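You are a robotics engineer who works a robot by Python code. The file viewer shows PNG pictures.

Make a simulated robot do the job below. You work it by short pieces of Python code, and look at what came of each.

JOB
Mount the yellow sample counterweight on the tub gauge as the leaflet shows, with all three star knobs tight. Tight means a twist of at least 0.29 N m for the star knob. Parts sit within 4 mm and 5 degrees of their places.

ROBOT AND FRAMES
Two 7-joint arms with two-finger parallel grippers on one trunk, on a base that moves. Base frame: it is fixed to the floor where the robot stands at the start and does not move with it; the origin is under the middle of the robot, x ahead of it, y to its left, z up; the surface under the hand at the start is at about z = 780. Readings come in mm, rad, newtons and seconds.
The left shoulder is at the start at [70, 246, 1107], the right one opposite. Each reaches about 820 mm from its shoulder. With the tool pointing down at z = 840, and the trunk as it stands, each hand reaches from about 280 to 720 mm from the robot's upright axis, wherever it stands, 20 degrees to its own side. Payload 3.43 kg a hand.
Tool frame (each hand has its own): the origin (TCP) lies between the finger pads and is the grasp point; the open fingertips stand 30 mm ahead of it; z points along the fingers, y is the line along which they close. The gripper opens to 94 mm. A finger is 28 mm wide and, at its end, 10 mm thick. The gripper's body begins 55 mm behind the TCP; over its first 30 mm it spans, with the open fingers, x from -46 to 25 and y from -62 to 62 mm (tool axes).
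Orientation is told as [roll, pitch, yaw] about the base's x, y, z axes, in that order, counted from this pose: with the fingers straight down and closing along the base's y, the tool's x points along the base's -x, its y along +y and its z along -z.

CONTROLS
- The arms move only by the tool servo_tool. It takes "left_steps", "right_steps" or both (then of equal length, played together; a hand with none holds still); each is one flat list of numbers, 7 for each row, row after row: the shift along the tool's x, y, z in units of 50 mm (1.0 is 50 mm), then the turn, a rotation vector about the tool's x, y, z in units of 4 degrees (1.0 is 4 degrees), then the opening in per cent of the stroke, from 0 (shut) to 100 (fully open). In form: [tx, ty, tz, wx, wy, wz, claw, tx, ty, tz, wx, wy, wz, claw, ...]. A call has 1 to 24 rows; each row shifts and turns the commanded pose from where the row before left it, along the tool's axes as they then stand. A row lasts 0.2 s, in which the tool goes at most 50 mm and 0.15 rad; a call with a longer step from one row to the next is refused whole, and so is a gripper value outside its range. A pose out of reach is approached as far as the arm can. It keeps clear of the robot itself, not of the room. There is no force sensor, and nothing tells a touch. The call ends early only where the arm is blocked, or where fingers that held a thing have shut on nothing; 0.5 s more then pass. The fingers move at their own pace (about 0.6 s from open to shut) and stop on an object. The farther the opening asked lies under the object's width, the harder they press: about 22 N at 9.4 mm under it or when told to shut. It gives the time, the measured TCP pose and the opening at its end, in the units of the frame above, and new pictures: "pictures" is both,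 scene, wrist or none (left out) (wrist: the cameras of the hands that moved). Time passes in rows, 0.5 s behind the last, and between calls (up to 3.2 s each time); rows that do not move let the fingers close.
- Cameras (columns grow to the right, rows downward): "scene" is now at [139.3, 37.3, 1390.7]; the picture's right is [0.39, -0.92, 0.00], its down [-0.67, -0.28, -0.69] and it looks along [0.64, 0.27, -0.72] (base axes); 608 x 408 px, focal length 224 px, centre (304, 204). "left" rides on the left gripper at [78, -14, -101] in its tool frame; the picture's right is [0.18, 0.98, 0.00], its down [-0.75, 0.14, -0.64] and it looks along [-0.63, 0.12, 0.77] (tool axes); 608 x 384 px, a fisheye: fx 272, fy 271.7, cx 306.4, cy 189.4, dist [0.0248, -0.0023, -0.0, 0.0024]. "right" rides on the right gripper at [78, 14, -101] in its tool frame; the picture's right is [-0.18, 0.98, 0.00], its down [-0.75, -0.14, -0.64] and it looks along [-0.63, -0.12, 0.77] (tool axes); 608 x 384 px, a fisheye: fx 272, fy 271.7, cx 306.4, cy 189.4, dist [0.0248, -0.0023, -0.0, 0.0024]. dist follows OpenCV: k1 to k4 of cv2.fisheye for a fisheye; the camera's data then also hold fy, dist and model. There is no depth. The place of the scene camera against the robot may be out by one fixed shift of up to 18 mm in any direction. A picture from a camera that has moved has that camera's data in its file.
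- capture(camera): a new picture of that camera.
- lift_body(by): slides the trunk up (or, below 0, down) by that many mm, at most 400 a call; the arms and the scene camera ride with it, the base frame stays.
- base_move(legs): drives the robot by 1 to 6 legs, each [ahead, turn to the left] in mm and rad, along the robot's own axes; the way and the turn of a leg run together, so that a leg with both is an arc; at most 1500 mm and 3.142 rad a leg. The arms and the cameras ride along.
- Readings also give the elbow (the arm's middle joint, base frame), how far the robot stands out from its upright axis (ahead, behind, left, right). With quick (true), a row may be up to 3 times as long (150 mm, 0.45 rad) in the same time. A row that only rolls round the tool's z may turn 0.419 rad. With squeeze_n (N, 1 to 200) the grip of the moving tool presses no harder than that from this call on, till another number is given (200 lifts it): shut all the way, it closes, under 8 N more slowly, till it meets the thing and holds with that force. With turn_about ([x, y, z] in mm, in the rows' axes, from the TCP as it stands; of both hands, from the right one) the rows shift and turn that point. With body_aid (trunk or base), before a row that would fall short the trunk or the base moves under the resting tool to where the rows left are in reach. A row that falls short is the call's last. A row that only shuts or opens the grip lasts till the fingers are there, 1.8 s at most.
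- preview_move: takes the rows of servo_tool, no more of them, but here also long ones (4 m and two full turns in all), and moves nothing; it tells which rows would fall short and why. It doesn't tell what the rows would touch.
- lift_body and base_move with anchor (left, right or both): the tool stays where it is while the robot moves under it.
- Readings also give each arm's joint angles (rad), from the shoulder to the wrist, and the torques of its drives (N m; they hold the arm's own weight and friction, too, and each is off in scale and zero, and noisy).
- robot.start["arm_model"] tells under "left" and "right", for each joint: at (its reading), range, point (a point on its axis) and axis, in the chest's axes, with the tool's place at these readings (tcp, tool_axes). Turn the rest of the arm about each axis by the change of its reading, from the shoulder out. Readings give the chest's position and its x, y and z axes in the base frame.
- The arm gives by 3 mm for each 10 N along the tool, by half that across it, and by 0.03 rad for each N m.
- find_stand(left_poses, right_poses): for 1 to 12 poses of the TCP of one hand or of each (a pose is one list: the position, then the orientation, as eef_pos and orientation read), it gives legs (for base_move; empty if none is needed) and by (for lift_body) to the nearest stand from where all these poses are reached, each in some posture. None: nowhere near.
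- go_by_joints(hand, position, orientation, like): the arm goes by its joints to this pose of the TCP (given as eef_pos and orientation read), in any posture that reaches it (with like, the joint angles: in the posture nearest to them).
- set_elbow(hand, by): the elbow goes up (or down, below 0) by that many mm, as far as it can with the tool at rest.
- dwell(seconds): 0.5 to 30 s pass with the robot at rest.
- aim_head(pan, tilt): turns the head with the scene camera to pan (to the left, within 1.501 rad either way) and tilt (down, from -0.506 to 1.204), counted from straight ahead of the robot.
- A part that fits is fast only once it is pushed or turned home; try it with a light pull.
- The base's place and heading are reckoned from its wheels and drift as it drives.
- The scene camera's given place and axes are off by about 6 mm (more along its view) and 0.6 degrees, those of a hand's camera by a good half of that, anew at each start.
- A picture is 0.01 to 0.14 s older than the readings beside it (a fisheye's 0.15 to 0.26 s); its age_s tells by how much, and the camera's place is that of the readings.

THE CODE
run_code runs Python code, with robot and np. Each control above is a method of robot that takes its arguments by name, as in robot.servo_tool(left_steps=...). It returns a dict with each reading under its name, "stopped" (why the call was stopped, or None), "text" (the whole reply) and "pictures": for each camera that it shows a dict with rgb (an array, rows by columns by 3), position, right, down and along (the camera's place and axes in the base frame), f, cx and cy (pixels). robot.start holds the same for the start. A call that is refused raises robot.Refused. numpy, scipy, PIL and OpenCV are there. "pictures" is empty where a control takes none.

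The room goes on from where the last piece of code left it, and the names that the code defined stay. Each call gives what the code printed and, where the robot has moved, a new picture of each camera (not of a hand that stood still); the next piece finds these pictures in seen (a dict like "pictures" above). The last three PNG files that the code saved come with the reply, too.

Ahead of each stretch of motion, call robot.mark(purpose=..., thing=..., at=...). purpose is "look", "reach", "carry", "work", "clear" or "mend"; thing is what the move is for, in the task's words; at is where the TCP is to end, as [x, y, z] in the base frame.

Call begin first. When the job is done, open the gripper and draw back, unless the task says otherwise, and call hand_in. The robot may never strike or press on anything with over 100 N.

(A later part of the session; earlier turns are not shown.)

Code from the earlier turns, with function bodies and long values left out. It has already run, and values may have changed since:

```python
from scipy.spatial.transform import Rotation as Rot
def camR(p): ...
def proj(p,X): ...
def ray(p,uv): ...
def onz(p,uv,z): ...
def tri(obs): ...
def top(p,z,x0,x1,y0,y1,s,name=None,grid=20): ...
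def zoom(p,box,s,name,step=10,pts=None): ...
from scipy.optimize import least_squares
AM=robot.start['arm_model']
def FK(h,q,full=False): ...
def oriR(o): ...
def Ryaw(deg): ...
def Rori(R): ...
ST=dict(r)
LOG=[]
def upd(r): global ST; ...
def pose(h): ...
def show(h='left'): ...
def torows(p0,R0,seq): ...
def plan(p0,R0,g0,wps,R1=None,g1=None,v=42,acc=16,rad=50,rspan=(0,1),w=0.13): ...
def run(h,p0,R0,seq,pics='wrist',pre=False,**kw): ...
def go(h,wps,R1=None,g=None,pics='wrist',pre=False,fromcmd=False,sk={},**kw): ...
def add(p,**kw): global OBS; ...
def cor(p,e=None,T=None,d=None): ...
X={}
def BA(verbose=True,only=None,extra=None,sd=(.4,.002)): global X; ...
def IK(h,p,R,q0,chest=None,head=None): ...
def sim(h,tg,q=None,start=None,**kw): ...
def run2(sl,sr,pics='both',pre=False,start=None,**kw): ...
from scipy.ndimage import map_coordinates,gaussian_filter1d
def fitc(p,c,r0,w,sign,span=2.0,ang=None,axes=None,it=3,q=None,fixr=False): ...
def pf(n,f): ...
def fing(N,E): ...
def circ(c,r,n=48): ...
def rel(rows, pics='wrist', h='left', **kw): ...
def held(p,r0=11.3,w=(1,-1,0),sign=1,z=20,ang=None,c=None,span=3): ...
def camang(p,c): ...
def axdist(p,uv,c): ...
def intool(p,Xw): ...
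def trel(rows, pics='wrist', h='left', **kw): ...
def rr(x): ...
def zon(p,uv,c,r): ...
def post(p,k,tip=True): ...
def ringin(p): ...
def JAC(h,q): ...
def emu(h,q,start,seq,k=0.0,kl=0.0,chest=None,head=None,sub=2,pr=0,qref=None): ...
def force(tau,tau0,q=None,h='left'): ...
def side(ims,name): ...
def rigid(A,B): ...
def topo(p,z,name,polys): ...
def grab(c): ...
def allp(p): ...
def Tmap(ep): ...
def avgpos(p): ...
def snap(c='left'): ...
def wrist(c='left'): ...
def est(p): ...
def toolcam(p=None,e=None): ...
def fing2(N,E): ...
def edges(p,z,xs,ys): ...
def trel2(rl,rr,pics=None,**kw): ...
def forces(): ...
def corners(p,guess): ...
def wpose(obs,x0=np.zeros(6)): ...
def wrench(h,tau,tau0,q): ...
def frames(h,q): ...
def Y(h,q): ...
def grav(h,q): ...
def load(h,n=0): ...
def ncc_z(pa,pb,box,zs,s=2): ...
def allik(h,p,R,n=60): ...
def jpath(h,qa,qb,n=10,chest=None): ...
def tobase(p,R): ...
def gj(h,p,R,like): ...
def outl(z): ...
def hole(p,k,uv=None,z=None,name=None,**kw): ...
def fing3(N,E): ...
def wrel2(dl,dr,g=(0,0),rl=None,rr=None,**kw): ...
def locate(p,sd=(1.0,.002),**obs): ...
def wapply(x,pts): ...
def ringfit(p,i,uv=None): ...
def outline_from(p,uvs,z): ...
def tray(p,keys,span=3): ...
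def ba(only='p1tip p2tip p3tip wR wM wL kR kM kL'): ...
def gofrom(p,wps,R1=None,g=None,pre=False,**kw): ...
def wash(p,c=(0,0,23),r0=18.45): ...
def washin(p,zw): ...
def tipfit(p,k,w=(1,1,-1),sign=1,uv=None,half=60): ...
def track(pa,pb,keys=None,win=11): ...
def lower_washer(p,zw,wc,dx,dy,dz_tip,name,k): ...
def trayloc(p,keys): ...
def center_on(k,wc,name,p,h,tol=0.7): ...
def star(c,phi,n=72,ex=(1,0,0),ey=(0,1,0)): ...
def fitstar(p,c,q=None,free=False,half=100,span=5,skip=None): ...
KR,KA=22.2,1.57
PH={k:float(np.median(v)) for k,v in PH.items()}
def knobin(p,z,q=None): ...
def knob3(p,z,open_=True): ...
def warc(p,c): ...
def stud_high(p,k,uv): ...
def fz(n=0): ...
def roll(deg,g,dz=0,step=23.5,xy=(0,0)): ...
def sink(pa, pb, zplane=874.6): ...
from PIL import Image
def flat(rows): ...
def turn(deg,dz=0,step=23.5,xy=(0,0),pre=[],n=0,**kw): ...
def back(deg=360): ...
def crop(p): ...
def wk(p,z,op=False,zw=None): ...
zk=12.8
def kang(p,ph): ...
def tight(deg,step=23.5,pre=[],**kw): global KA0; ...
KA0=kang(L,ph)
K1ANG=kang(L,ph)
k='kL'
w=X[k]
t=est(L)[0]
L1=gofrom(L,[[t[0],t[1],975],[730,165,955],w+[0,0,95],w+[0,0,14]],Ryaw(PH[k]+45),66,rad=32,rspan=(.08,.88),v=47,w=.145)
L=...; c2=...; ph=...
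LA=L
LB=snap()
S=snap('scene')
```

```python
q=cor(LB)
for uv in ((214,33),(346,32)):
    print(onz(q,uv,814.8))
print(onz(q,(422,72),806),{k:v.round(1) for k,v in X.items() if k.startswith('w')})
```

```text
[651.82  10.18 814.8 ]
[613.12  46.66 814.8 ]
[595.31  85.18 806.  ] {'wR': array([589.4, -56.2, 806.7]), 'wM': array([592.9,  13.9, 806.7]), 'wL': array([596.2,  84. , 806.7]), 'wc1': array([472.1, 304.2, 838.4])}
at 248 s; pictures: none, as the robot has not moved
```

```python
def outline(p,uv0,rmin=38,rmax=66):
    img=p['rgb'].astype(float);im=np.log(np.maximum(img[...,0]-img[...,2]*.9,0)+12)
    out=[]
    for a in np.radians(np.arange(0,360,2.)):
        r=np.arange(rmin,rmax,.1);u=uv0[0]+r*np.cos(a);v=uv0[1]+r*np.sin(a);ok=v>1
        if ok.sum()<40: continue
        u,v=u[ok],v[ok];g=gaussian_filter1d(map_coordinates(img[...,0],[v,u],order=3),7,order=1);g2=gaussian_filter1d(map_coordinates(im,[v,u],order=1),10,order=1)
        j=(np.maximum(g,0)*np.maximum(g2,0)).argmax()
        if g[j]>.5 and 8<j<len(u)-9: out.append((u[j],v[j]))
    return np.array(out)
def fit6(p,uv,c0,free):
    q=cor(p);o=q['position'];d=np.array([ray(q,u) for u in uv])
    def rs(x):
        z=x[3] if free>0 else c0[2];R=Rot.from_rotvec([x[4],x[5],0] if free>1 else [0,0,0]).as_matrix();c=np.array([x[0],x[1],z]);r=[]
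        for dz in (0,-12):
            oo=R.T@(o-c);dd=d@R;v=(oo+dd*((dz-oo[2])/dd[:,2])[:,None])[:,:2];r.append(np.hypot(*v.T)-KR-KA*np.cos(6*(np.arctan2(v[:,1],v[:,0])-x[2])))
        return np.minimum(*r)
    s=min((least_squares(rs,[c0[0],c0[1],np.radians(f),c0[2],0,0],loss='cauchy',f_scale=.2) for f in (0,15,30,45)),key=lambda s:s.cost)
    print(free,s.x[:2],'z %.1f phi %.1f'%(s.x[3],(np.degrees(s.x[2])+30)%60-30),'tilt',np.degrees(s.x[4:]),'mad %.2f n %d cost %.2f'%(np.median(abs(s.fun)),len(uv),s.cost));return s.x
PT=[]
for uv0 in ((214,33),(346,32)):
    uv=outline(LB,uv0);PT.append(uv)
    for fr in (0,1,2): fit6(LB,uv,onz(q,uv0,814.8),fr)
zoom(LB,(140,0,460,130),4,'z.png',step=20,pts=np.vstack(PT))
```

```text
0 [653.29  10.26] z 814.8 phi 3.4 tilt [0. 0.] mad 0.06 n 120 cost 1.78
1 [653.56  10.21] z 814.3 phi 3.4 tilt [0. 0.] mad 0.06 n 120 cost 1.67
2 [653.63  10.31] z 814.1 phi 3.1 tilt [-1.06 -0.15] mad 0.06 n 120 cost 1.54
0 [612.97  46.96] z 814.8 phi -16.8 tilt [0. 0.] mad 0.05 n 123 cost 1.67
1 [597.45   9.78] z 928.2 phi -22.4 tilt [0. 0.] mad 0.00 n 123 cost 0.00
2 [612.99  46.96] z 814.8 phi -16.8 tilt [0.07 0.29] mad 0.05 n 123 cost 1.67
at 248 s; pictures: z.png
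```

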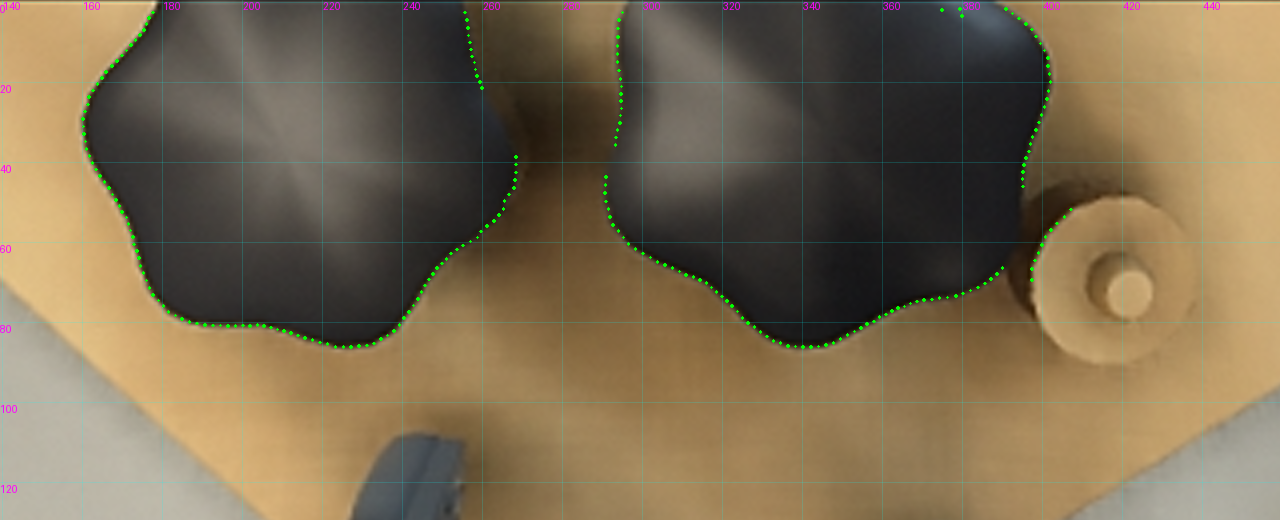

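```python
wM_=np.array([653.3,10.3,814.8]);X['kL']=np.array([613.0,47.0,814.8])+[1.1,-1.6,0];PH['kL']=-16.8
t=est(LB)[0]
robot.mark(purpose='mend',thing='second star knob (reach for the free one)',at=[654,13,860])
args=(LB,[[t[0],t[1],866],wM_+[0,0,48]],Ryaw(108.4),68);kw=dict(rad=18,rspan=(.15,1),v=30,w=.145)
gofrom(*args,pre=True,**kw)
```

```text
rows 12 emu [ 2.14 -0.4   0.06  1.35  0.46 -0.89  3.  ] elbow zmin,ymax 1276.0 273.0
12 left hand would fall short: row 12 (row 12: the arm would meet the robot's body; short by 4.0 mm and 0.052 rad; another posture of the arm reaches the last pose; with body_aid the robot looks for a place from which the rows are in reach)
at 248 s; pictures: scene
```

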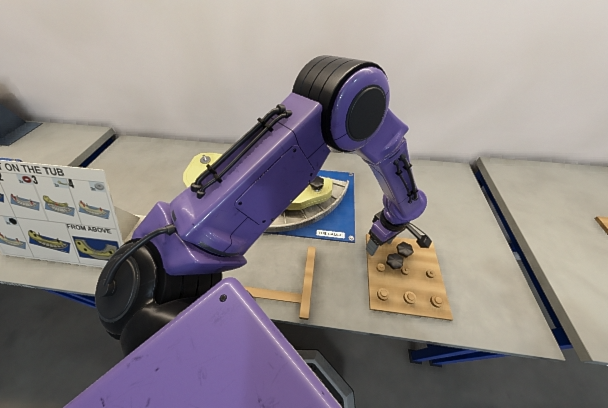

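```python
L1=gofrom(LB,[[t[0],t[1],868],wM_+[0,0,48]],Ryaw(-11.6),68,**kw)
if L1 is not None:
    upd(robot.dwell(seconds=0.5));L=snap();print(intool(L,wM_))
    f=fitstar(L,wM_);print(intool(L,f['c']),est(L)[0])
```

```text
rows 9 emu [ 2.03 -0.02  0.49  1.35 -0.35 -0.96  1.45] elbow zmin,ymax 1262.0 284.0
left t 250.5 [656.8  12.6 862.5] [  0.06   0.23 -11.23] gap 65.1 
  q [ 2.03 -0.01  0.49  1.35 -0.34 -0.96  1.44] tau [16.33  1.54  3.36 -5.62 -0.05  0.05  0.05] elb [594.4, 268.1, 1260.9] chest [184.8, 314.9, 1158.2]
  err [ 3.5  2.3 -0.3] [0.1  0.21 0.37]
[ 1.16  1.01 47.72]
  star [654.5    8.07 814.8 ] phi 3.8 r 22.20 a 1.57 mad 0.11
[-0.47 -0.93 47.71] [654.41   8.99 862.51]
at 251 s; pictures: scene, left
```

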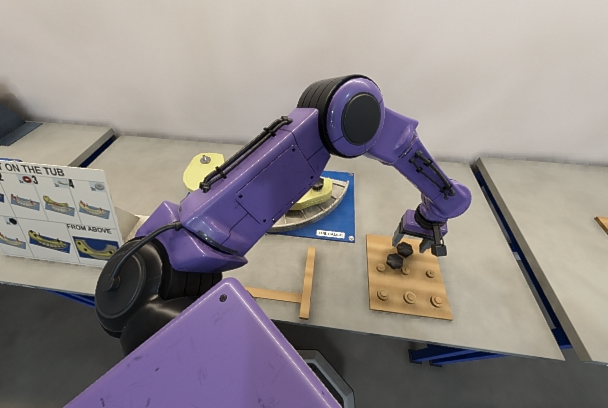

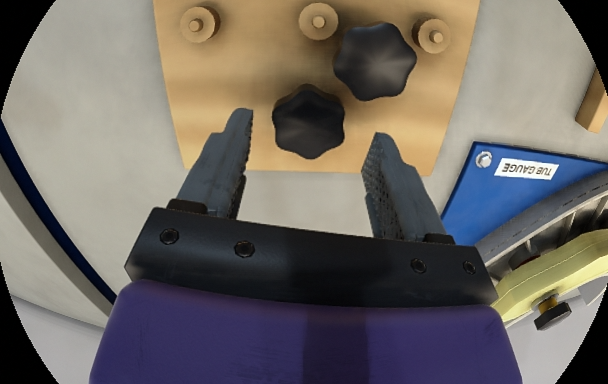

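```python
zoom(L,(510,265,600,345),9,'k1.png');LK=L
f2=fitstar(L,X['kL']);X['kL']=f2['c'];PH['kL']=f2['phi']
c=intool(L,f['c']);X['kM']=f['c']
robot.mark(purpose='reach',thing='second star knob',at=[656,12,828])
trel([(c[0],c[1],10,0,0,0,64),(0,0,15,0,0,0,64),(0,0,9.5,0,0,0,64),(0,0,0,0,0,0,64)],pics=None)
L=snap();z=intool(L,X['kM'])[2];c,ph,c2=knob3(L,z);print(z)
if np.hypot(*c[:2])<3 and abs(abs(ph)-15)<3 and abs(c2[2]-z)<3:
    trel([(c[0],c[1],0,0,0,ph-np.sign(ph)*15,60),(0,0,0,0,0,0,0)],pics=None);L=snap();zk=intool(L,X['kM'])[2];knob3(L,zk,False);print(zk)
```

```text
star [614.01  45.15 814.8 ] phi -17.0 r 22.20 a 1.57 mad 0.10
left t 252.0 [657.   12.8 828.1] [  0.17   0.23 -11.23] gap 60.0 
  q [ 1.94 -0.03  0.48  1.29 -0.39 -0.92  1.44] tau [16.59  1.57  2.92 -5.32 -0.07  0.1   0.02] elb [594.9, 258.8, 1239.0] chest [183.2, 314.5, 1158.7]
  star [ 2.02 -0.18 12.88] phi -14.9 r 22.20 a 1.57 mad 0.20
  knob by size [ 0.38  0.19 14.8 ] phi -14.8 mad 0.08 | at z [ 1.98 -0.08] mad 0.27
12.87752632919989
left t 253.0 [653.8  11.1 828.8] [  0.17   0.23 -11.23] gap 43.8 
  q [ 1.94 -0.03  0.48  1.3  -0.39 -0.92  1.45] tau [16.44  1.47  3.57 -5.08 -0.04  0.06  0.02] elb [594.5, 258.0, 1236.6] chest [183.2, 314.4, 1158.7]
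  star [-0.55  0.41 13.33] phi -14.8 r 22.20 a 1.57 mad 0.40
  knob by size [-0.05  0.25 12.84] phi -15.0 mad 0.11 | at z [-0.37  0.33] mad 0.15
13.328672376845088
at 253 s; pictures: scene, left, k1.png
```

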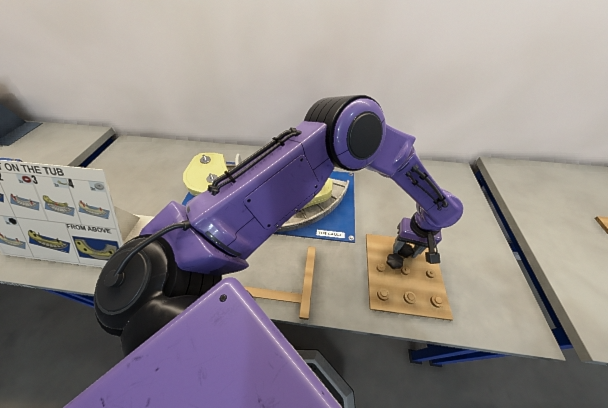

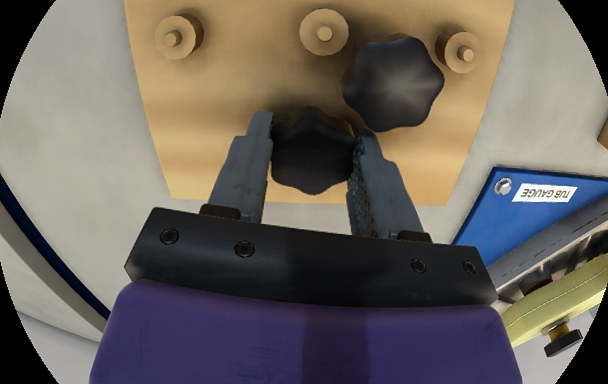

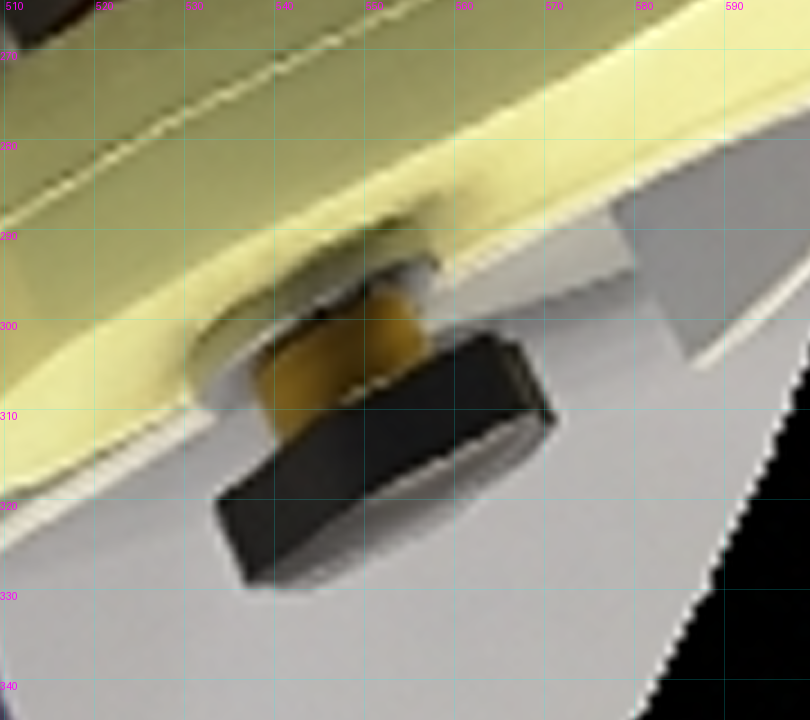

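```python
zk=13.1;LG2=L
q=cor(L);s=X['p1tip']
pts=np.vstack([proj(q,circ(np.array([s[0],s[1],z_]),r_)) for z_,r_ in ((880.3,18.7),)]) 
side([zoom(L,(525,300,595,370),10,None),zoom(L,(525,300,595,370),10,None,pts=pts)],'k1.png')
t=est(L)[0];s=X['p3tip']
for yaw in (150,165):
    p0,R0=est(L);seq=plan(p0,R0,0,[[t[0],t[1],900],[730,310,988],[s[0],s[1],996]],Ryaw(yaw),0,rad=40,rspan=(.05,.97),v=47,w=.145)
    q1,els=emu('left',ST['left_joint angles'],(p0,R0),seq);print(len(seq),q1,els[-1],els[:,1].max(),els[:,2].min())
    print(robot.preview_move(left_steps=torows(p0,R0,seq)[:168])['text'])
    pe=np.array([s[0],s[1],925]);sq=[(pe,Ryaw(yaw-a),0) for a in range(0,391,15)]
    emu('left',q1,seq[-1][:2],sq,pr=4)
```

```text
24 [ 2.6   0.9  -0.81  0.97  0.31 -1.39  2.63] [ 629.5   572.06 1288.61] 572.063819334663 1242.0488878402239
every row is in reach
   [925. 695. 925.] [ 2.44  0.99 -0.7   0.96  0.26 -1.24  2.57] [ 643.  577. 1255.] 0.0
   [925. 695. 925.] [ 2.59  1.08 -0.61  0.96 -0.02 -1.27  1.66] [ 631.  603. 1249.] 0.0
   [925. 695. 925.] [ 2.76  1.19 -0.53  0.96 -0.28 -1.34  0.74] [ 618.  628. 1235.] 0.0
   [925. 695. 925.] [ 2.95  1.3  -0.5   0.96 -0.51 -1.43 -0.19] [ 608.  647. 1216.] 0.0
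   [925. 695. 925.] [ 2.97  1.31 -0.5   0.96 -0.53 -1.44 -1.22] [ 608.  649. 1214.] 8.4
   [925. 695. 925.] [ 2.97  1.31 -0.5   0.96 -0.53 -1.44 -2.27] [ 608.  649. 1214.] 8.4
   [925. 695. 925.] [ 2.97  1.32 -0.56  0.99 -0.59 -1.44 -3.  ] [ 607.  651. 1209.] 99.9
   [925. 695. 925.] [ 2.97  1.21 -0.81  1.17 -0.68 -1.25 -3.  ] [ 603.  646. 1235.] 272.2
26 [ 2.55  0.87 -0.85  0.97  0.39 -1.38  2.85] [ 633.23  563.77 1288.99] 563.7664846793058 1241.5128976106266
every row is in reach
   [925. 695. 925.] [ 2.4   0.96 -0.74  0.96  0.35 -1.24  2.79] [ 647.  568. 1255.] 0.0
   [925. 695. 925.] [ 2.54  1.05 -0.64  0.96  0.07 -1.25  1.87] [ 635.  594. 1252.] 0.0
   [925. 695. 925.] [ 2.7   1.16 -0.56  0.96 -0.2  -1.31  0.96] [ 622.  620. 1241.] 0.0
   [925. 695. 925.] [ 2.89  1.27 -0.5   0.96 -0.44 -1.4   0.04] [ 611.  642. 1223.] 0.0
   [925. 695. 925.] [ 2.97  1.31 -0.5   0.96 -0.53 -1.44 -0.96] [ 608.  649. 1214.] 8.4
   [925. 695. 925.] [ 2.97  1.31 -0.5   0.96 -0.53 -1.44 -2.01] [ 608.  649. 1214.] 8.4
   [925. 695. 925.] [ 2.97  1.32 -0.5   0.96 -0.54 -1.45 -3.  ] [ 607.  649. 1212.] 18.8
   [925. 695. 925.] [ 2.97  1.28 -0.67  1.06 -0.62 -1.37 -3.  ] [ 605.  650. 1218.] 186.6
at 253 s; pictures: scene, k1.png
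```

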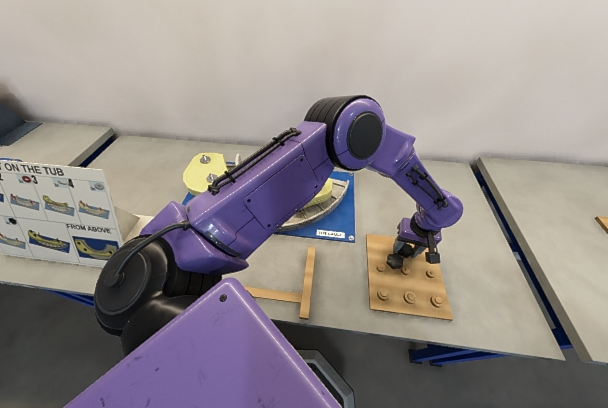

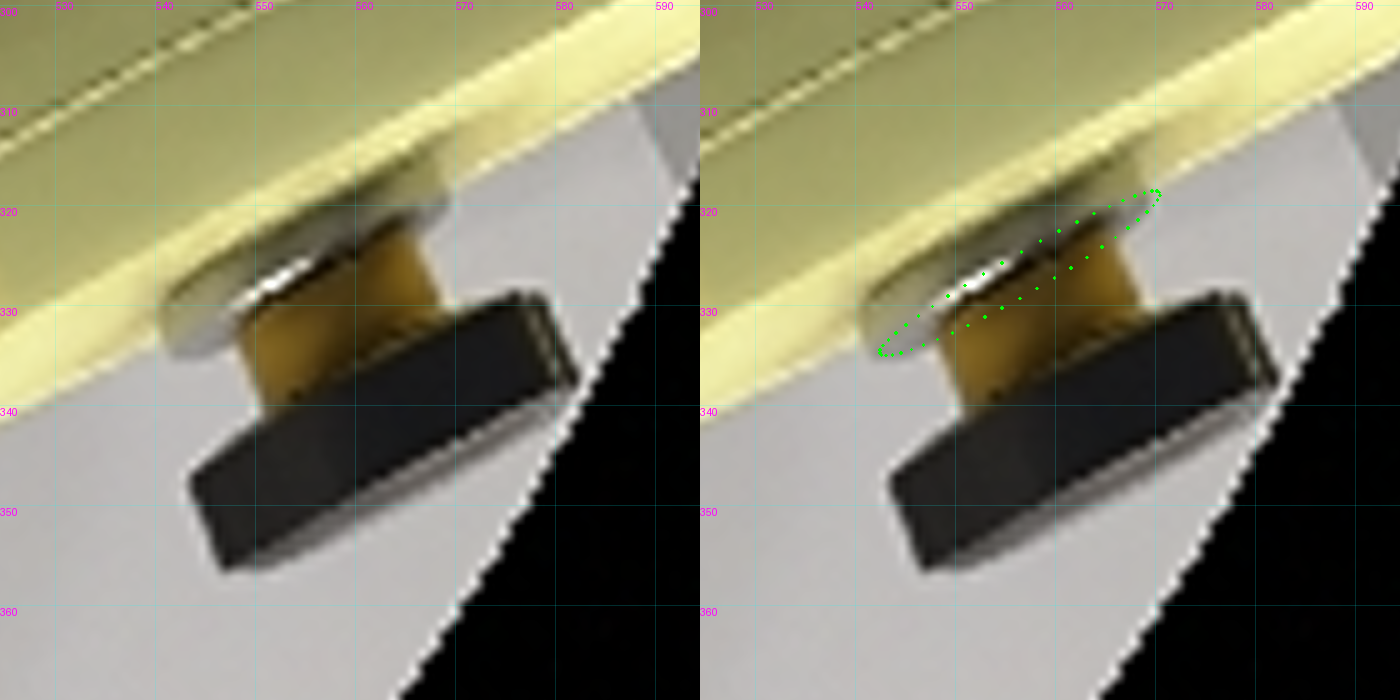

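```python
print(np.array(AM['left']['range']).T)
for dz in (0,90):
  for kk,yaw in (('p3tip',155),('p2tip',155)):
    s=X[kk];ch=np.array(ST['chest position'])+[0,0,dz]
    p0,R0=est(L);p0=p0+[0,0,dz];seq=plan(p0,R0,0,([[t[0],t[1],900]] if dz==0 else [])+[[730,310,988],[s[0],s[1],996]],Ryaw(yaw),0,rad=40,rspan=(.0,.97),v=47,w=.145)
    q1,els=emu('left',ST['left_joint angles'],(p0,R0),seq,chest=ch);print(dz,kk,len(seq),q1,els[-1],els[:,1].max(),els[:,2].min())
    pe=np.array([s[0],s[1],925]);sq=[(pe,Ryaw(yaw-a),0) for a in range(0,361,15)]
    emu('left',q1,seq[-1][:2],sq,pr=4,chest=ch)
```

```text
[[-1.15 -0.4  -2.57  0.03 -2.86 -2.86 -3.  ]
 [ 2.97  2.57  2.57  2.51  2.86  2.86  3.  ]]
0 p3tip 24 [ 2.58  0.89 -0.82  0.97  0.33 -1.38  2.7 ] [ 630.59  569.63 1288.8 ] 569.6256437868466 1242.617761686779
   [925. 695. 925.] [ 2.43  0.98 -0.71  0.96  0.29 -1.24  2.65] [ 644.  574. 1255.] 0.0
   [925. 695. 925.] [ 2.58  1.07 -0.62  0.96  0.01 -1.26  1.73] [ 632.  601. 1250.] 0.0
   [925. 695. 925.] [ 2.75  1.18 -0.54  0.96 -0.26 -1.33  0.82] [ 620.  626. 1237.] 0.0
   [925. 695. 925.] [ 2.93  1.29 -0.5   0.96 -0.49 -1.42 -0.11] [ 609.  646. 1218.] 0.0
   [925. 695. 925.] [ 2.97  1.31 -0.5   0.96 -0.53 -1.44 -1.14] [ 608.  649. 1214.] 8.4
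   [925. 695. 925.] [ 2.97  1.31 -0.5   0.96 -0.53 -1.44 -2.18] [ 608.  649. 1214.] 8.4
   [925. 695. 925.] [ 2.97  1.33 -0.53  0.97 -0.58 -1.45 -3.  ] [ 607.  650. 1209.] 71.3
0 p2tip 24 [ 2.84  0.57 -1.    1.62  0.24 -1.04  2.61] [ 574.23  537.26 1374.3 ] 537.2619087528627 1241.9521423589072
   [833. 639. 925.] [ 2.74  0.7  -0.94  1.61  0.19 -0.86  2.56] [ 603.  548. 1342.] 0.0
   [833. 639. 925.] [ 2.97  0.82 -0.93  1.61 -0.19 -0.91  1.79] [ 581.  598. 1333.] 0.0
   [833. 639. 925.] [ 2.97  0.84 -0.93  1.62 -0.23 -0.92  0.77] [ 582.  601. 1330.] 19.3
   [833. 639. 925.] [ 2.97  0.84 -0.93  1.62 -0.23 -0.92 -0.27] [ 582.  601. 1330.] 19.3
   [833. 639. 925.] [ 2.97  0.84 -0.93  1.61 -0.23 -0.92 -1.32] [ 582.  601. 1330.] 19.3
   [833. 639. 925.] [ 2.97  0.84 -0.93  1.61 -0.23 -0.92 -2.37] [ 582.  601. 1330.] 19.3
   [833. 639. 925.] [ 2.97  0.89 -0.96  1.65 -0.45 -0.97 -3.  ] [ 586.  609. 1318.] 116.8
90 p3tip 24 [ 2.35  0.99 -0.68  0.94  0.32 -1.21  2.62] [ 649.56  571.5  1333.75] 571.5001619904115 1331.7557165442809
   [925. 695. 925.] [ 2.05  1.08 -0.43  0.83  0.31 -1.12  2.59] [ 660.  575. 1283.] 0.1
   [925. 695. 925.] [ 2.13  1.17 -0.3   0.83  0.05 -1.14  1.64] [ 650.  595. 1281.] 0.0
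   [925. 695. 925.] [ 2.2   1.27 -0.15  0.83 -0.21 -1.18  0.71] [ 640.  614. 1273.] 0.0
   [925. 695. 925.] [ 2.22  1.36  0.02  0.83 -0.43 -1.24 -0.25] [ 630.  629. 1262.] 0.0
   [925. 695. 925.] [ 2.18  1.43  0.19  0.83 -0.57 -1.29 -1.23] [ 624.  638. 1252.] 0.0
   [925. 695. 925.] [ 2.12  1.46  0.33  0.83 -0.64 -1.32 -2.25] [ 621.  642. 1247.] 0.0
   [925. 695. 925.] [ 2.    1.48  0.5   0.83 -0.7  -1.35 -3.  ] [ 618.  645. 1242.] 82.5
90 p2tip 24 [ 2.66  0.71 -0.93  1.6   0.26 -0.82  2.5 ] [ 614.38  541.45 1421.51] 541.4500958940838 1331.133117293863
   [833. 639. 925.] [ 2.49  0.85 -0.8   1.53  0.21 -0.69  2.47] [ 639.  554. 1376.] 0.0
   [833. 639. 925.] [ 2.7   0.97 -0.81  1.53 -0.18 -0.72  1.69] [ 620.  595. 1371.] 0.0
   [833. 639. 925.] [ 2.95  1.09 -0.86  1.53 -0.51 -0.81  0.88] [ 600.  634. 1357.] 0.0
   [833. 639. 925.] [ 2.97  1.1  -0.88  1.53 -0.54 -0.83 -0.14] [ 599.  636. 1354.] 14.1
   [833. 639. 925.] [ 2.97  1.1  -0.88  1.53 -0.54 -0.83 -1.19] [ 599.  636. 1354.] 14.1
   [833. 639. 925.] [ 2.97  1.1  -0.88  1.53 -0.54 -0.83 -2.23] [ 599.  636. 1354.] 14.1
   [833. 639. 925.] [ 2.97  1.12 -0.92  1.55 -0.63 -0.85 -3.  ] [ 599.  640. 1348.] 84.8
at 253 s; pictures: none, as the robot has not moved
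```

```python
s=X['p3tip']
robot.mark(purpose='carry',thing='second star knob',at=[925,698,996])
upd(robot.lift_body(by=90));show();L=snap();t=est(L)[0];print(t)
L1=gofrom(L,[[720,200,992],[s[0],s[1],996]],Ryaw(165),0,rad=60,rspan=(0,1),v=47,w=.148)
if L1 is not None:
    upd(robot.dwell(seconds=0.5));L=snap();knob3(L,zk,False);print(est(L)[0],proj(cor(L),s));zoom(L,(260,60,370,160),8,'z.png',pts=proj(cor(L),s))
```

```text
left t 254.8 [654.3  10.8 917.7] [  0.17   0.23 -11.23] gap 43.8 
  q [ 1.94 -0.03  0.48  1.3  -0.4  -0.92  1.45] tau [16.97  2.33  3.39 -5.2   0.15  0.08  0.06] elb [593.7, 261.9, 1326.4] chest [183.6, 313.8, 1248.7]
[652.32   8.11 917.04]
  rows 24 emu [ 2.33  0.98 -0.7   0.94  0.37 -1.21  2.77] elbow zmin,ymax 1332.0 567.0
left t 260.1 [921.  701.5 994.5] [  0.11   0.   165.58] gap 43.8 
  q [ 2.34  0.98 -0.72  0.95  0.38 -1.21  2.77] tau [  7.61 -12.38   0.03  -7.89   0.11  -0.07   0.07] elb [651.5, 568.5, 1333.4] chest [184.5, 315.1, 1248.2]
  err [-3.73  6.73 -1.5 ] [-0.11  0.03  0.58]
  star [-0.28  0.38 13.1 ] phi -14.7 r 22.20 a 1.57 mad 0.32
  knob by size [-0.23  0.38 13.15] phi -15.0 mad 0.06 | at z [-0.2   0.37] mad 0.06
[924.6  696.06 995.34] [309.82  96.8 ]
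at 261 s; pictures: scene, right, left, z.png
```

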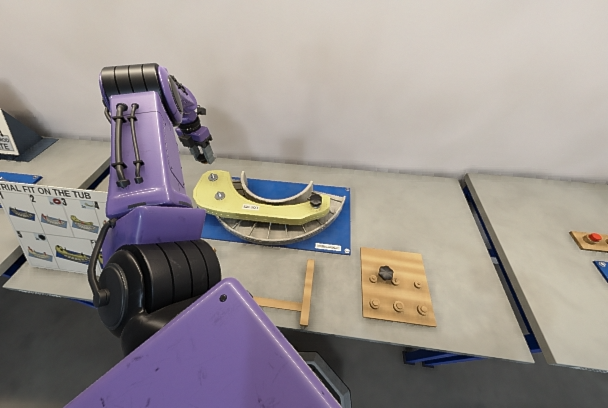

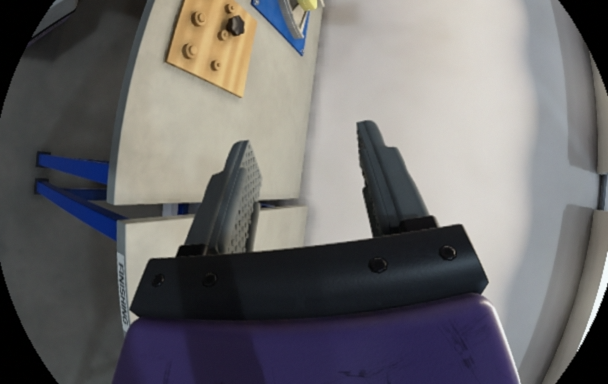

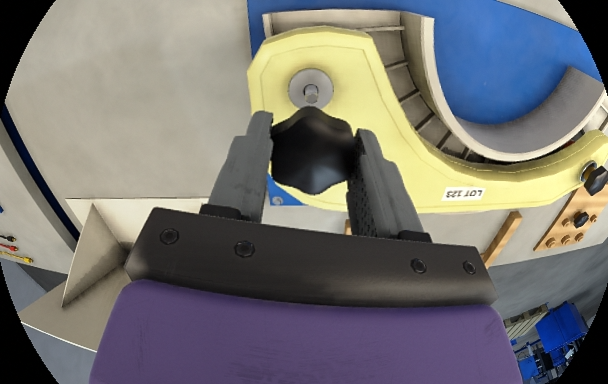

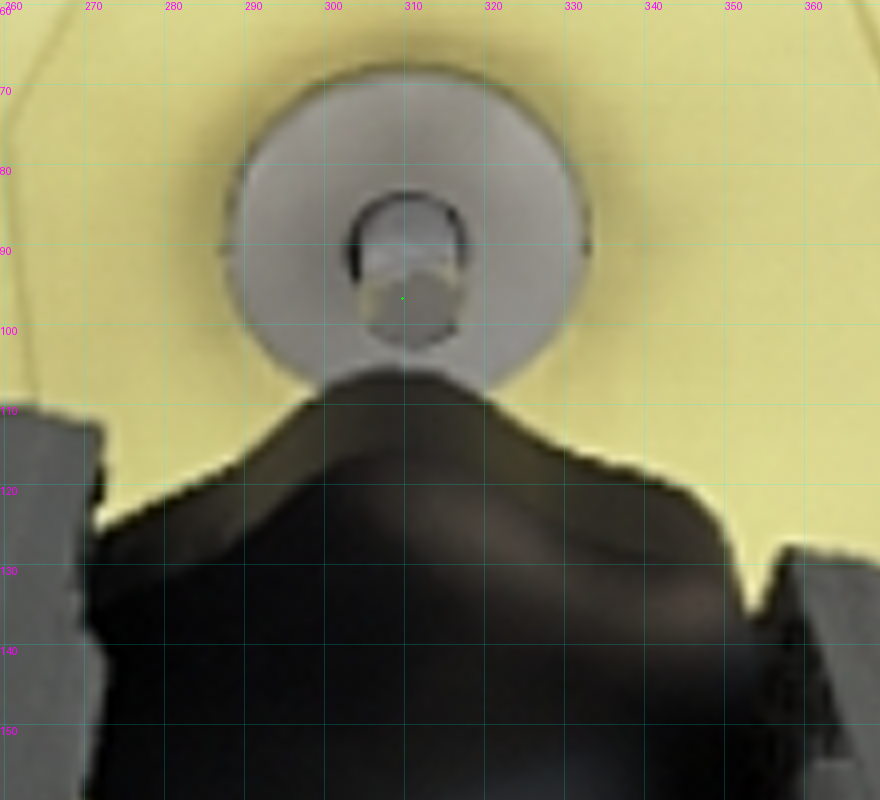

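```python
s,off=stud_high(L,'p3tip',(311.0,98.0));ck=np.array([-0.2,0.37,0])
d=intool(L,s)-ck-[0,0,zk+32];print(d,off)
trel([(d[0],d[1],d[2]*.25,0,0,0,0),(0,0,d[2]*.4,0,0,0,0),(0,0,d[2]*.25,0,0,0,0),(0,0,d[2]*.1,0,0,0,0),(0,0,0,0,0,0,0)],pics=None)
L=snap();f=warc(L,s-off);print(f['c'],f['mad'],f['n'],'stud in tool',intool(L,f['c']+off),'by pose',intool(L,s));fz(0)
zoom(L,(260,70,370,160),8,'z.png',pts=f['pts'])
```

```text
stud [923.7  693.95 898.93] washer [923.68 694.04 880.3 ] 0.0828784315277673 in tool [-0.34  2.08 96.42]
[-0.14  1.71 51.32] [ 0.02 -0.09 18.63]
left t 261.8 [922.2 699.1 944.7] [  0.11   0.   165.58] gap 43.8 
  q [ 2.15  1.04 -0.56  0.89  0.37 -1.14  2.74] tau [ 8.53 -9.08 -0.84 -7.1   0.03  0.14 -0.05] elb [660.9, 572.0, 1302.2] chest [184.5, 315.2, 1248.2]
[924.17 693.41 880.3 ] 0.002527933574672403 49 stud in tool [ 0.76 -0.13 45.72] by pose [ 0.12 -0.61 45.72]
  tool force [-0.78  0.52 -0.52] twist -0.05
at 262 s; pictures: scene, left, z.png
```

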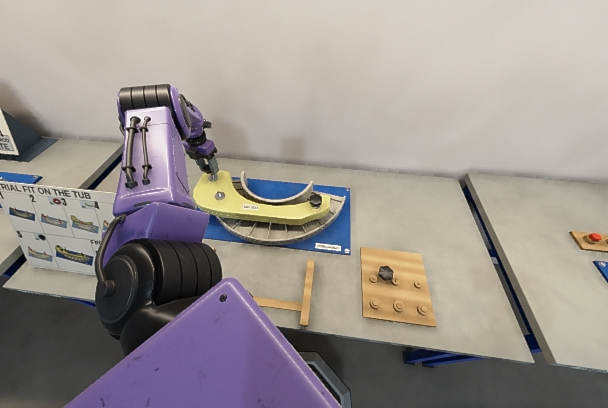

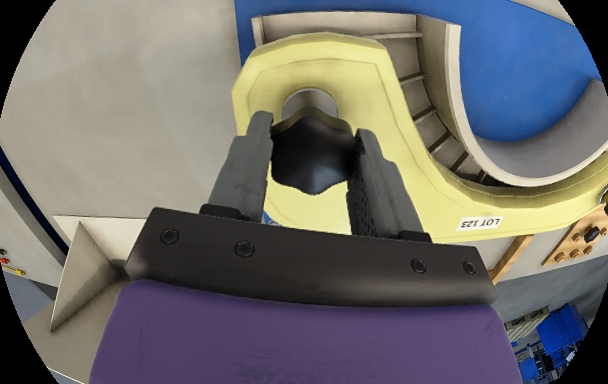

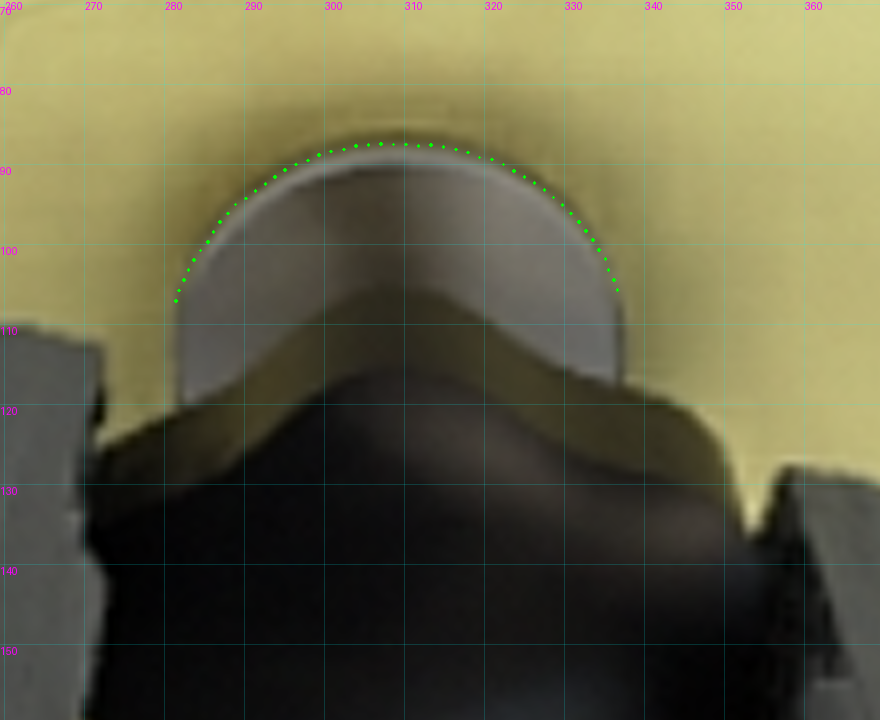

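```python
robot.mark(purpose='carry',thing='second star knob',at=[922,699,926])
trel([(0.4,-0.5,3,0,0,0,0),(0,0,3,0,0,0,0),(0,0,3,0,0,0,0)],pics=None);F=fz(0)
if F[2]>-4:
    trel([(0,0,5,0,0,0,0),(0,0,3,0,0,0,0),(0,0,2,0,0,0,0)],pics=None);F=fz(1)
L=snap();knob3(L,zk,False);print(est(L)[0])
print(robot.preview_move(left_steps=flat(roll(330,0,0.6)))['text'],'|',robot.preview_move(left_steps=flat(roll(345,0,0.6)))['text'])
print([l for l in ST['text'].split('\n') if 'allow' in l])
```

```text
left t 262.7 [923.6 698.6 936.4] [  0.11   0.   165.47] gap 43.8 
  q [ 2.11  1.05 -0.53  0.87  0.37 -1.13  2.74] tau [ 7.76 -8.87 -0.37 -7.45  0.04  0.08  0.02] elb [663.1, 571.8, 1292.9] chest [184.5, 315.1, 1248.2]
  tool force [-0.44  0.17  0.29] twist 0.01
left t 263.5 [923.  700.1 927. ] [ -0.06   0.06 165.41] gap 44.0 
  q [ 2.06  1.06 -0.49  0.85  0.37 -1.11  2.73] tau [ 6.99 -7.01 -0.09 -6.26 -0.08 -0.45  0.03] elb [659.1, 575.1, 1285.5] chest [184.5, 315.0, 1248.2]
  tool force [ 2.55 -1.27  0.06] twist 0.02
  star [-0.08  0.24 13.1 ] phi -15.3 r 22.20 a 1.57 mad 0.29
  knob by size [-0.04  0.3  13.1 ] phi -15.0 mad 0.13 | at z [-0.03  0.3 ] mad 0.13
[924.33 695.08 926.95]
every row is in reach | every row is in reach
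[]
at 264 s; pictures: scene, left
```

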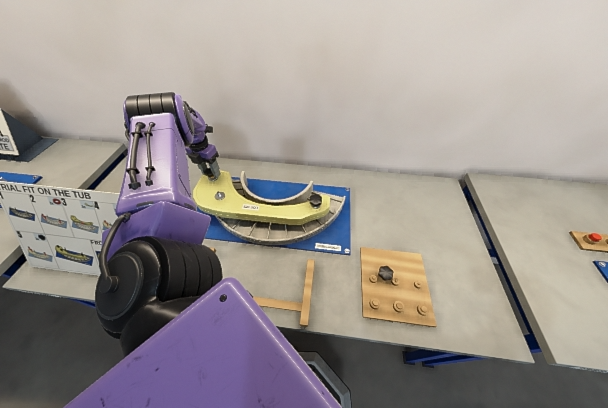

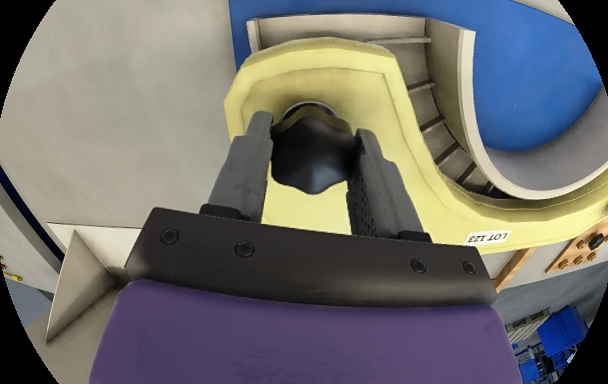

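```python
robot.mark(purpose='work',thing='second star knob (screw down)',at=[923,700,924])
trel([(0.3,0,2.4,0,0,0,0)],pics=None);F=fz(1)
if F[2]>-2:
    trel([(0,0,1.5,0,0,0,0)],pics=None);F=fz(1)
F,ph,L=turn(165,0.7);TOT=165
```

```text
left t 264.6 [923.  700.1 927. ] [  0.06   0.06 165.41] gap 44.1 
  q [ 2.05  1.06 -0.48  0.84  0.38 -1.12  2.73] tau [ 6.32 -6.55  0.27 -5.11  0.09 -0.39  0.07] elb [659.9, 573.2, 1282.3] chest [183.1, 314.2, 1247.3]
  tool force [ 1.17 -1.55 -3.86] twist 0.01
left t 267.1 [922.7 698.3 925.4] [ 0.11 -0.06  0.34] gap 44.1 
  q [ 2.26  1.33 -0.1   0.84 -0.34 -1.21  0.15] tau [  4.78 -10.05   3.35  -4.4    0.14  -0.17  -0.06] elb [635.8, 625.0, 1267.2] chest [183.3, 314.4, 1247.7]
  tool force [-1.01  1.34 -3.73] twist -0.07
  star [-0.07  0.23 13.1 ] phi -15.2 r 22.20 a 1.57 mad 0.20
  knob by size [-0.27  0.3  13.4 ] phi -15.3 mad 0.17 | at z [-0.04  0.24] mad 0.17
  tcp [924.54 693.65 925.83]
at 267 s; pictures: scene, left
```

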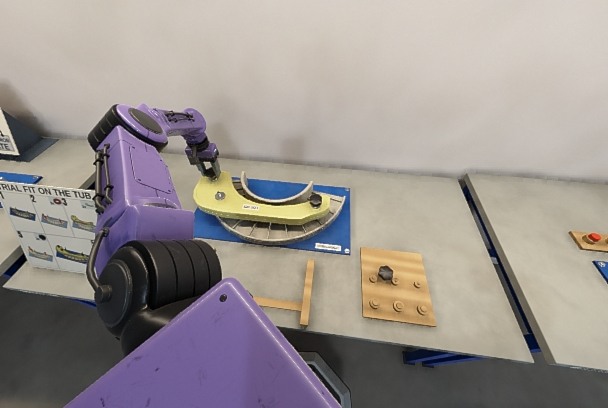

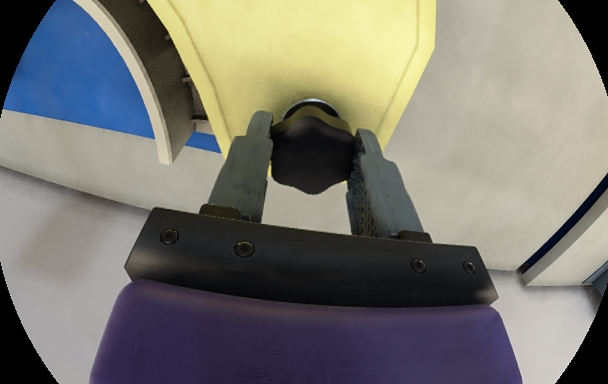

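```python
F,ph,L=turn(170,0.5);TOT+=170
if abs(F[3])<.2 and not ST['stopped']:
    trel(back(330)+[(0,0,0,0,0,0,66)],pics=None);L=snap();c,ph,c2=knob3(L,zk-1.5,True);print(est(L)[0],'top',est(L)[0][2]-c2[2])
```

```text
left t 269.2 [923.8 699.1 924.9] [   0.     0.  -169.6] gap 44.1 
  q [ 2.15  1.46  0.29  0.83 -0.64 -1.32 -2.69] tau [ 4.07 -8.33  3.91 -3.    0.27  0.06 -0.02] elb [620.0, 644.0, 1249.2] chest [183.0, 314.3, 1247.7]
  tool force [ 0.25 -1.4  -5.94] twist -0.02
  star [-0.04  0.27 13.1 ] phi -14.8 r 22.20 a 1.57 mad 0.11
  knob by size [ 0.03  0.19 13.07] phi -15.2 mad 0.19 | at z [0.01 0.2 ] mad 0.18
  tcp [924.87 694.55 924.23]
left t 273.2 [921.5 699.3 923.1] [  0.11  -0.06 160.83] gap 62.1 
  q [ 2.04  1.08 -0.46  0.84  0.35 -1.11  2.66] tau [ 7.31 -8.41  0.22 -7.6   0.   -0.03  0.02] elb [660.4, 575.7, 1282.4] chest [184.0, 314.4, 1249.2]
  star [-0.69  0.38 11.6 ] phi 13.7 r 22.20 a 1.57 mad 0.29
  knob by size [-0.02  0.1  10.83] phi 12.7 mad 0.12 | at z [-0.7   0.23] mad 0.17
[922.86 694.28 922.84] top 912.0127548263172
at 273 s; pictures: scene, left
```

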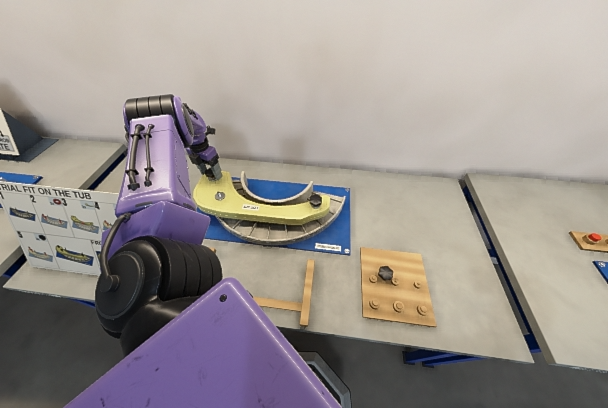

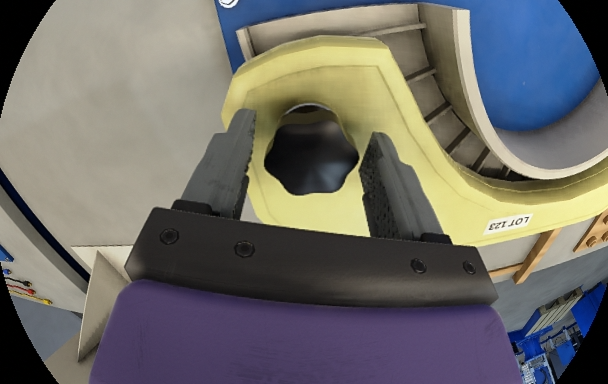

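```python
zk=10.9
def grab(c,ph):
    a=(ph%30)-15;e=np.array(c[:2])-[0,.3];e=e*(np.hypot(*e)>.9)*.7
    return [(e[0],e[1],0,0,0,a,0),(0,0,0,0,0,0,0)]
def stroke(deg,c,ph,bk):
    global TOT,L
    F,p2,L=turn(deg,0.7,pre=grab(c,ph));TOT+=deg
    if F[3]<-.2 or ST['stopped'] or abs(abs(p2)-15)>2.5: print('resistance');return None
    trel([(0,0,0.7,0,0,0,66),(0,0,0,0,0,0,66)]+roll(-bk,66)+[(0,0,0,0,0,0,66)],pics=None);L=snap();c,ph,c2=knob3(L,zk,True);print('TOT',TOT,'top',est(L)[0][2]-c2[2]);return c2,ph
r=(c2,ph)
for i in range(2):
    r=stroke(330,*r,330)
    if r is None or np.hypot(*r[0][:2])>2.5: break
```

```text
left t 277.2 [922.3 699.9 920. ] [   0.17    0.   -167.25] gap 44.1 
  q [ 2.16  1.48  0.29  0.84 -0.65 -1.31 -2.65] tau [  6.05 -11.54   5.    -4.77  -0.14   0.11   0.06] elb [616.6, 646.0, 1244.5] chest [183.5, 314.4, 1248.9]
  tool force [-0.9   0.59  3.16] twist 0.04
  star [ 0.16  0.91 10.9 ] phi 19.2 r 22.20 a 1.57 mad 0.30
  knob by size [ 0.29  0.35 10.89] phi 15.7 mad 0.19 | at z [0.28 0.35] mad 0.19
  tcp [924.18 694.77 920.75]
left t 281.5 [922.  699.9 919.5] [  0.23  -0.11 163.01] gap 62.1 
  q [ 2.04  1.07 -0.46  0.84  0.36 -1.11  2.69] tau [ 7.86 -8.37 -0.08 -6.7  -0.07  0.08 -0.06] elb [660.8, 573.7, 1281.9] chest [183.3, 314.5, 1248.6]
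  star [-0.73  0.31 10.9 ] phi -13.7 r 22.20 a 1.57 mad 0.21
  knob by size [ 1.63 -0.12  8.36] phi -14.0 mad 0.20 | at z [-0.65  0.27] mad 0.19
TOT 665 top 911.6239570989729
left t 285.3 [922.4 698.7 919.7] [   0.      0.   -168.45] gap 44.2 
  q [ 2.12  1.46  0.3   0.83 -0.63 -1.3  -2.68] tau [  7.7  -11.13   5.96  -6.32  -0.33   0.76  -0.06] elb [619.3, 644.2, 1245.4] chest [183.5, 315.3, 1248.1]
  tool force [-5.91  1.11  3.68] twist -0.07
  star [-0.03  0.35 10.9 ] phi -14.5 r 22.20 a 1.57 mad 0.11
  knob by size [ 2.66 -0.37  7.86] phi -14.8 mad 0.15 | at z [0.03 0.21] mad 0.34
  tcp [923.77 693.65 919.38]
left t 289.7 [922.5 699.4 919.2] [  0.29   0.   162.26] gap 61.9 
  q [ 2.    1.08 -0.44  0.81  0.38 -1.13  2.68] tau [ 7.39 -6.67  0.17 -7.36 -0.03  0.1   0.01] elb [660.2, 574.1, 1275.4] chest [183.9, 315.7, 1248.5]
  star [-1.02  1.1  10.9 ] phi 18.5 r 22.20 a 1.57 mad 0.38
  knob by size [-1.25  0.63 11.05] phi 15.7 mad 0.17 | at z [-1.12  0.6 ] mad 0.15
TOT 995 top 907.4652679343491
at 290 s; pictures: scene, left
```

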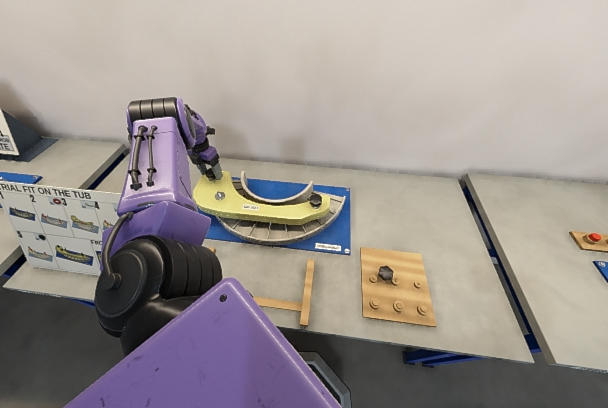

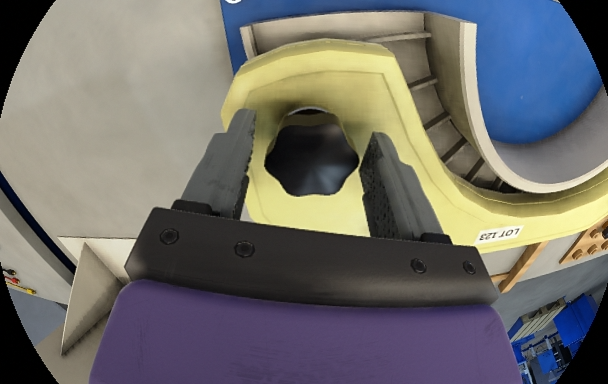

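```python
def drive(steps,pre,ph0):
    global TOT,L,KA0
    ph0=np.sign(ph0)*15
    for i,dg in enumerate(steps):
        F,p2,L=turn(dg,0.7 if i==0 else 0,pre=pre if i==0 else []);TOT+=dg;KA0=kang(L,p2)
        if F[3]<-.17 or ST['stopped'] or abs(p2-ph0)>2.5: print('resistance at',TOT);return True
    print('free at',TOT);return False
hit=drive([149,94,87],grab(*r),r[1])
if not hit:
    trel([(0,0,0.7,0,0,0,66),(0,0,0,0,0,0,66)]+roll(-330,66)+[(0,0,0,0,0,0,66)],pics=None);L=snap();c,ph,c2=knob3(L,zk,True);print('TOT',TOT,'top',est(L)[0][2]-c2[2])
```

```text
left t 292.0 [921.3 697.9 918.5] [ 0.11  0.23 12.2 ] gap 44.1 
  q [ 2.16  1.31 -0.07  0.82 -0.28 -1.19  0.33] tau [  7.26 -11.12   3.78  -7.04   0.14   0.44   0.04] elb [637.7, 619.3, 1263.4] chest [183.4, 315.5, 1250.0]
  tool force [2.48 0.78 1.52] twist 0.03
  star [-0.93  0.42 10.9 ] phi 15.3 r 22.20 a 1.57 mad 0.30
  knob by size [-0.61  0.36 10.63] phi 15.3 mad 0.21 | at z [-0.84  0.42] mad 0.20
  tcp [923.45 693.39 918.59]
left t 293.2 [922.4 699.1 918. ] [  0.06   0.11 -81.7 ] gap 44.1 
  q [ 2.17  1.42  0.15  0.83 -0.53 -1.25 -1.21] tau [  6.48 -10.41   4.77  -5.04   0.22   0.36  -0.07] elb [624.6, 638.0, 1253.1] chest [183.8, 314.4, 1248.1]
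  tool force [ 1.33 -2.02 -0.71] twist -0.07
  star [-0.87  0.37 10.9 ] phi 15.5 r 22.20 a 1.57 mad 0.19
  knob by size [-0.75  0.31 10.78] phi 15.2 mad 0.19 | at z [-0.84  0.33] mad 0.19
  tcp [924.47 694.1  917.86]
left t 294.5 [921.7 700.  917.3] [   0.06    0.11 -168.79] gap 44.1 
  q [ 2.11  1.46  0.31  0.83 -0.63 -1.3  -2.69] tau [ 5.82 -9.77  5.08 -3.92  0.43 -0.22 -0.07] elb [620.4, 645.3, 1246.5] chest [184.4, 315.2, 1248.7]
  tool force [ 2.4  -2.12  2.11] twist -0.06
  star [-0.82  0.41 10.9 ] phi 15.4 r 22.20 a 1.57 mad 0.33
  knob by size [-1.04  0.34 11.14] phi 14.7 mad 0.22 | at z [-0.85  0.33] mad 0.18
  tcp [924.5  694.59 917.46]
free at 1325
left t 298.7 [921.4 699.8 916.9] [  0.23   0.17 161.46] gap 61.9 
  q [ 2.01  1.07 -0.45  0.83  0.37 -1.11  2.66] tau [ 6.99 -7.79  0.2  -7.43  0.04 -0.02  0.01] elb [661.8, 574.1, 1278.7] chest [184.5, 314.2, 1247.9]
  star [-0.9   0.42 10.9 ] phi -14.7 r 22.20 a 1.57 mad 0.16
  knob by size [-0.27  0.26 10.17] phi -14.7 mad 0.14 | at z [-0.81  0.27] mad 0.20
TOT 1325 top 906.6766798826803
at 299 s; pictures: scene
```

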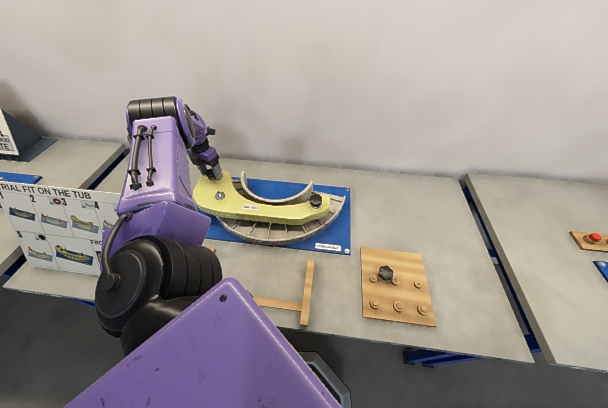

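```python
zk=10.5
robot.mark(purpose='work',thing='second star knob (tighten)',at=[922,699,917])
hit=drive([102,47,47,47,47,40],grab(c2,ph),ph)
```

```text
left t 300.6 [922.6 699.2 916.9] [ 0.23  0.06 59.59] gap 44.1 
  q [ 2.13  1.23 -0.21  0.82 -0.08 -1.15  1.06] tau [ 6.79 -9.28  2.2  -7.01  0.09 -0.1  -0.05] elb [645.4, 606.8, 1272.1] chest [184.3, 313.9, 1247.7]
  tool force [-0.75 -0.03  1.02] twist -0.05
  star [-0.53  0.44 10.5 ] phi -14.4 r 22.20 a 1.57 mad 0.12
  knob by size [-0.15  0.27 10.08] phi -14.6 mad 0.16 | at z [-0.49  0.35] mad 0.15
  tcp [924.2  694.24 917.07]
left t 301.7 [922.5 699.3 916.7] [ 0.23  0.11 12.66] gap 44.1 
  q [ 2.16  1.29 -0.1   0.82 -0.25 -1.18  0.32] tau [  6.2  -10.77   3.39  -6.93   0.03  -0.07  -0.3 ] elb [637.8, 618.7, 1267.3] chest [184.2, 313.8, 1247.7]
  tool force [0.31 0.79 1.61] twist -0.30
  star [-0.59  0.4  10.5 ] phi -14.3 r 22.20 a 1.57 mad 0.19
  knob by size [ 2.09 -0.23  7.56] phi -14.7 mad 0.16 | at z [-0.45  0.24] mad 0.29
  tcp [924.38 694.43 916.88]
resistance at 1474
at 302 s; pictures: scene, left
```

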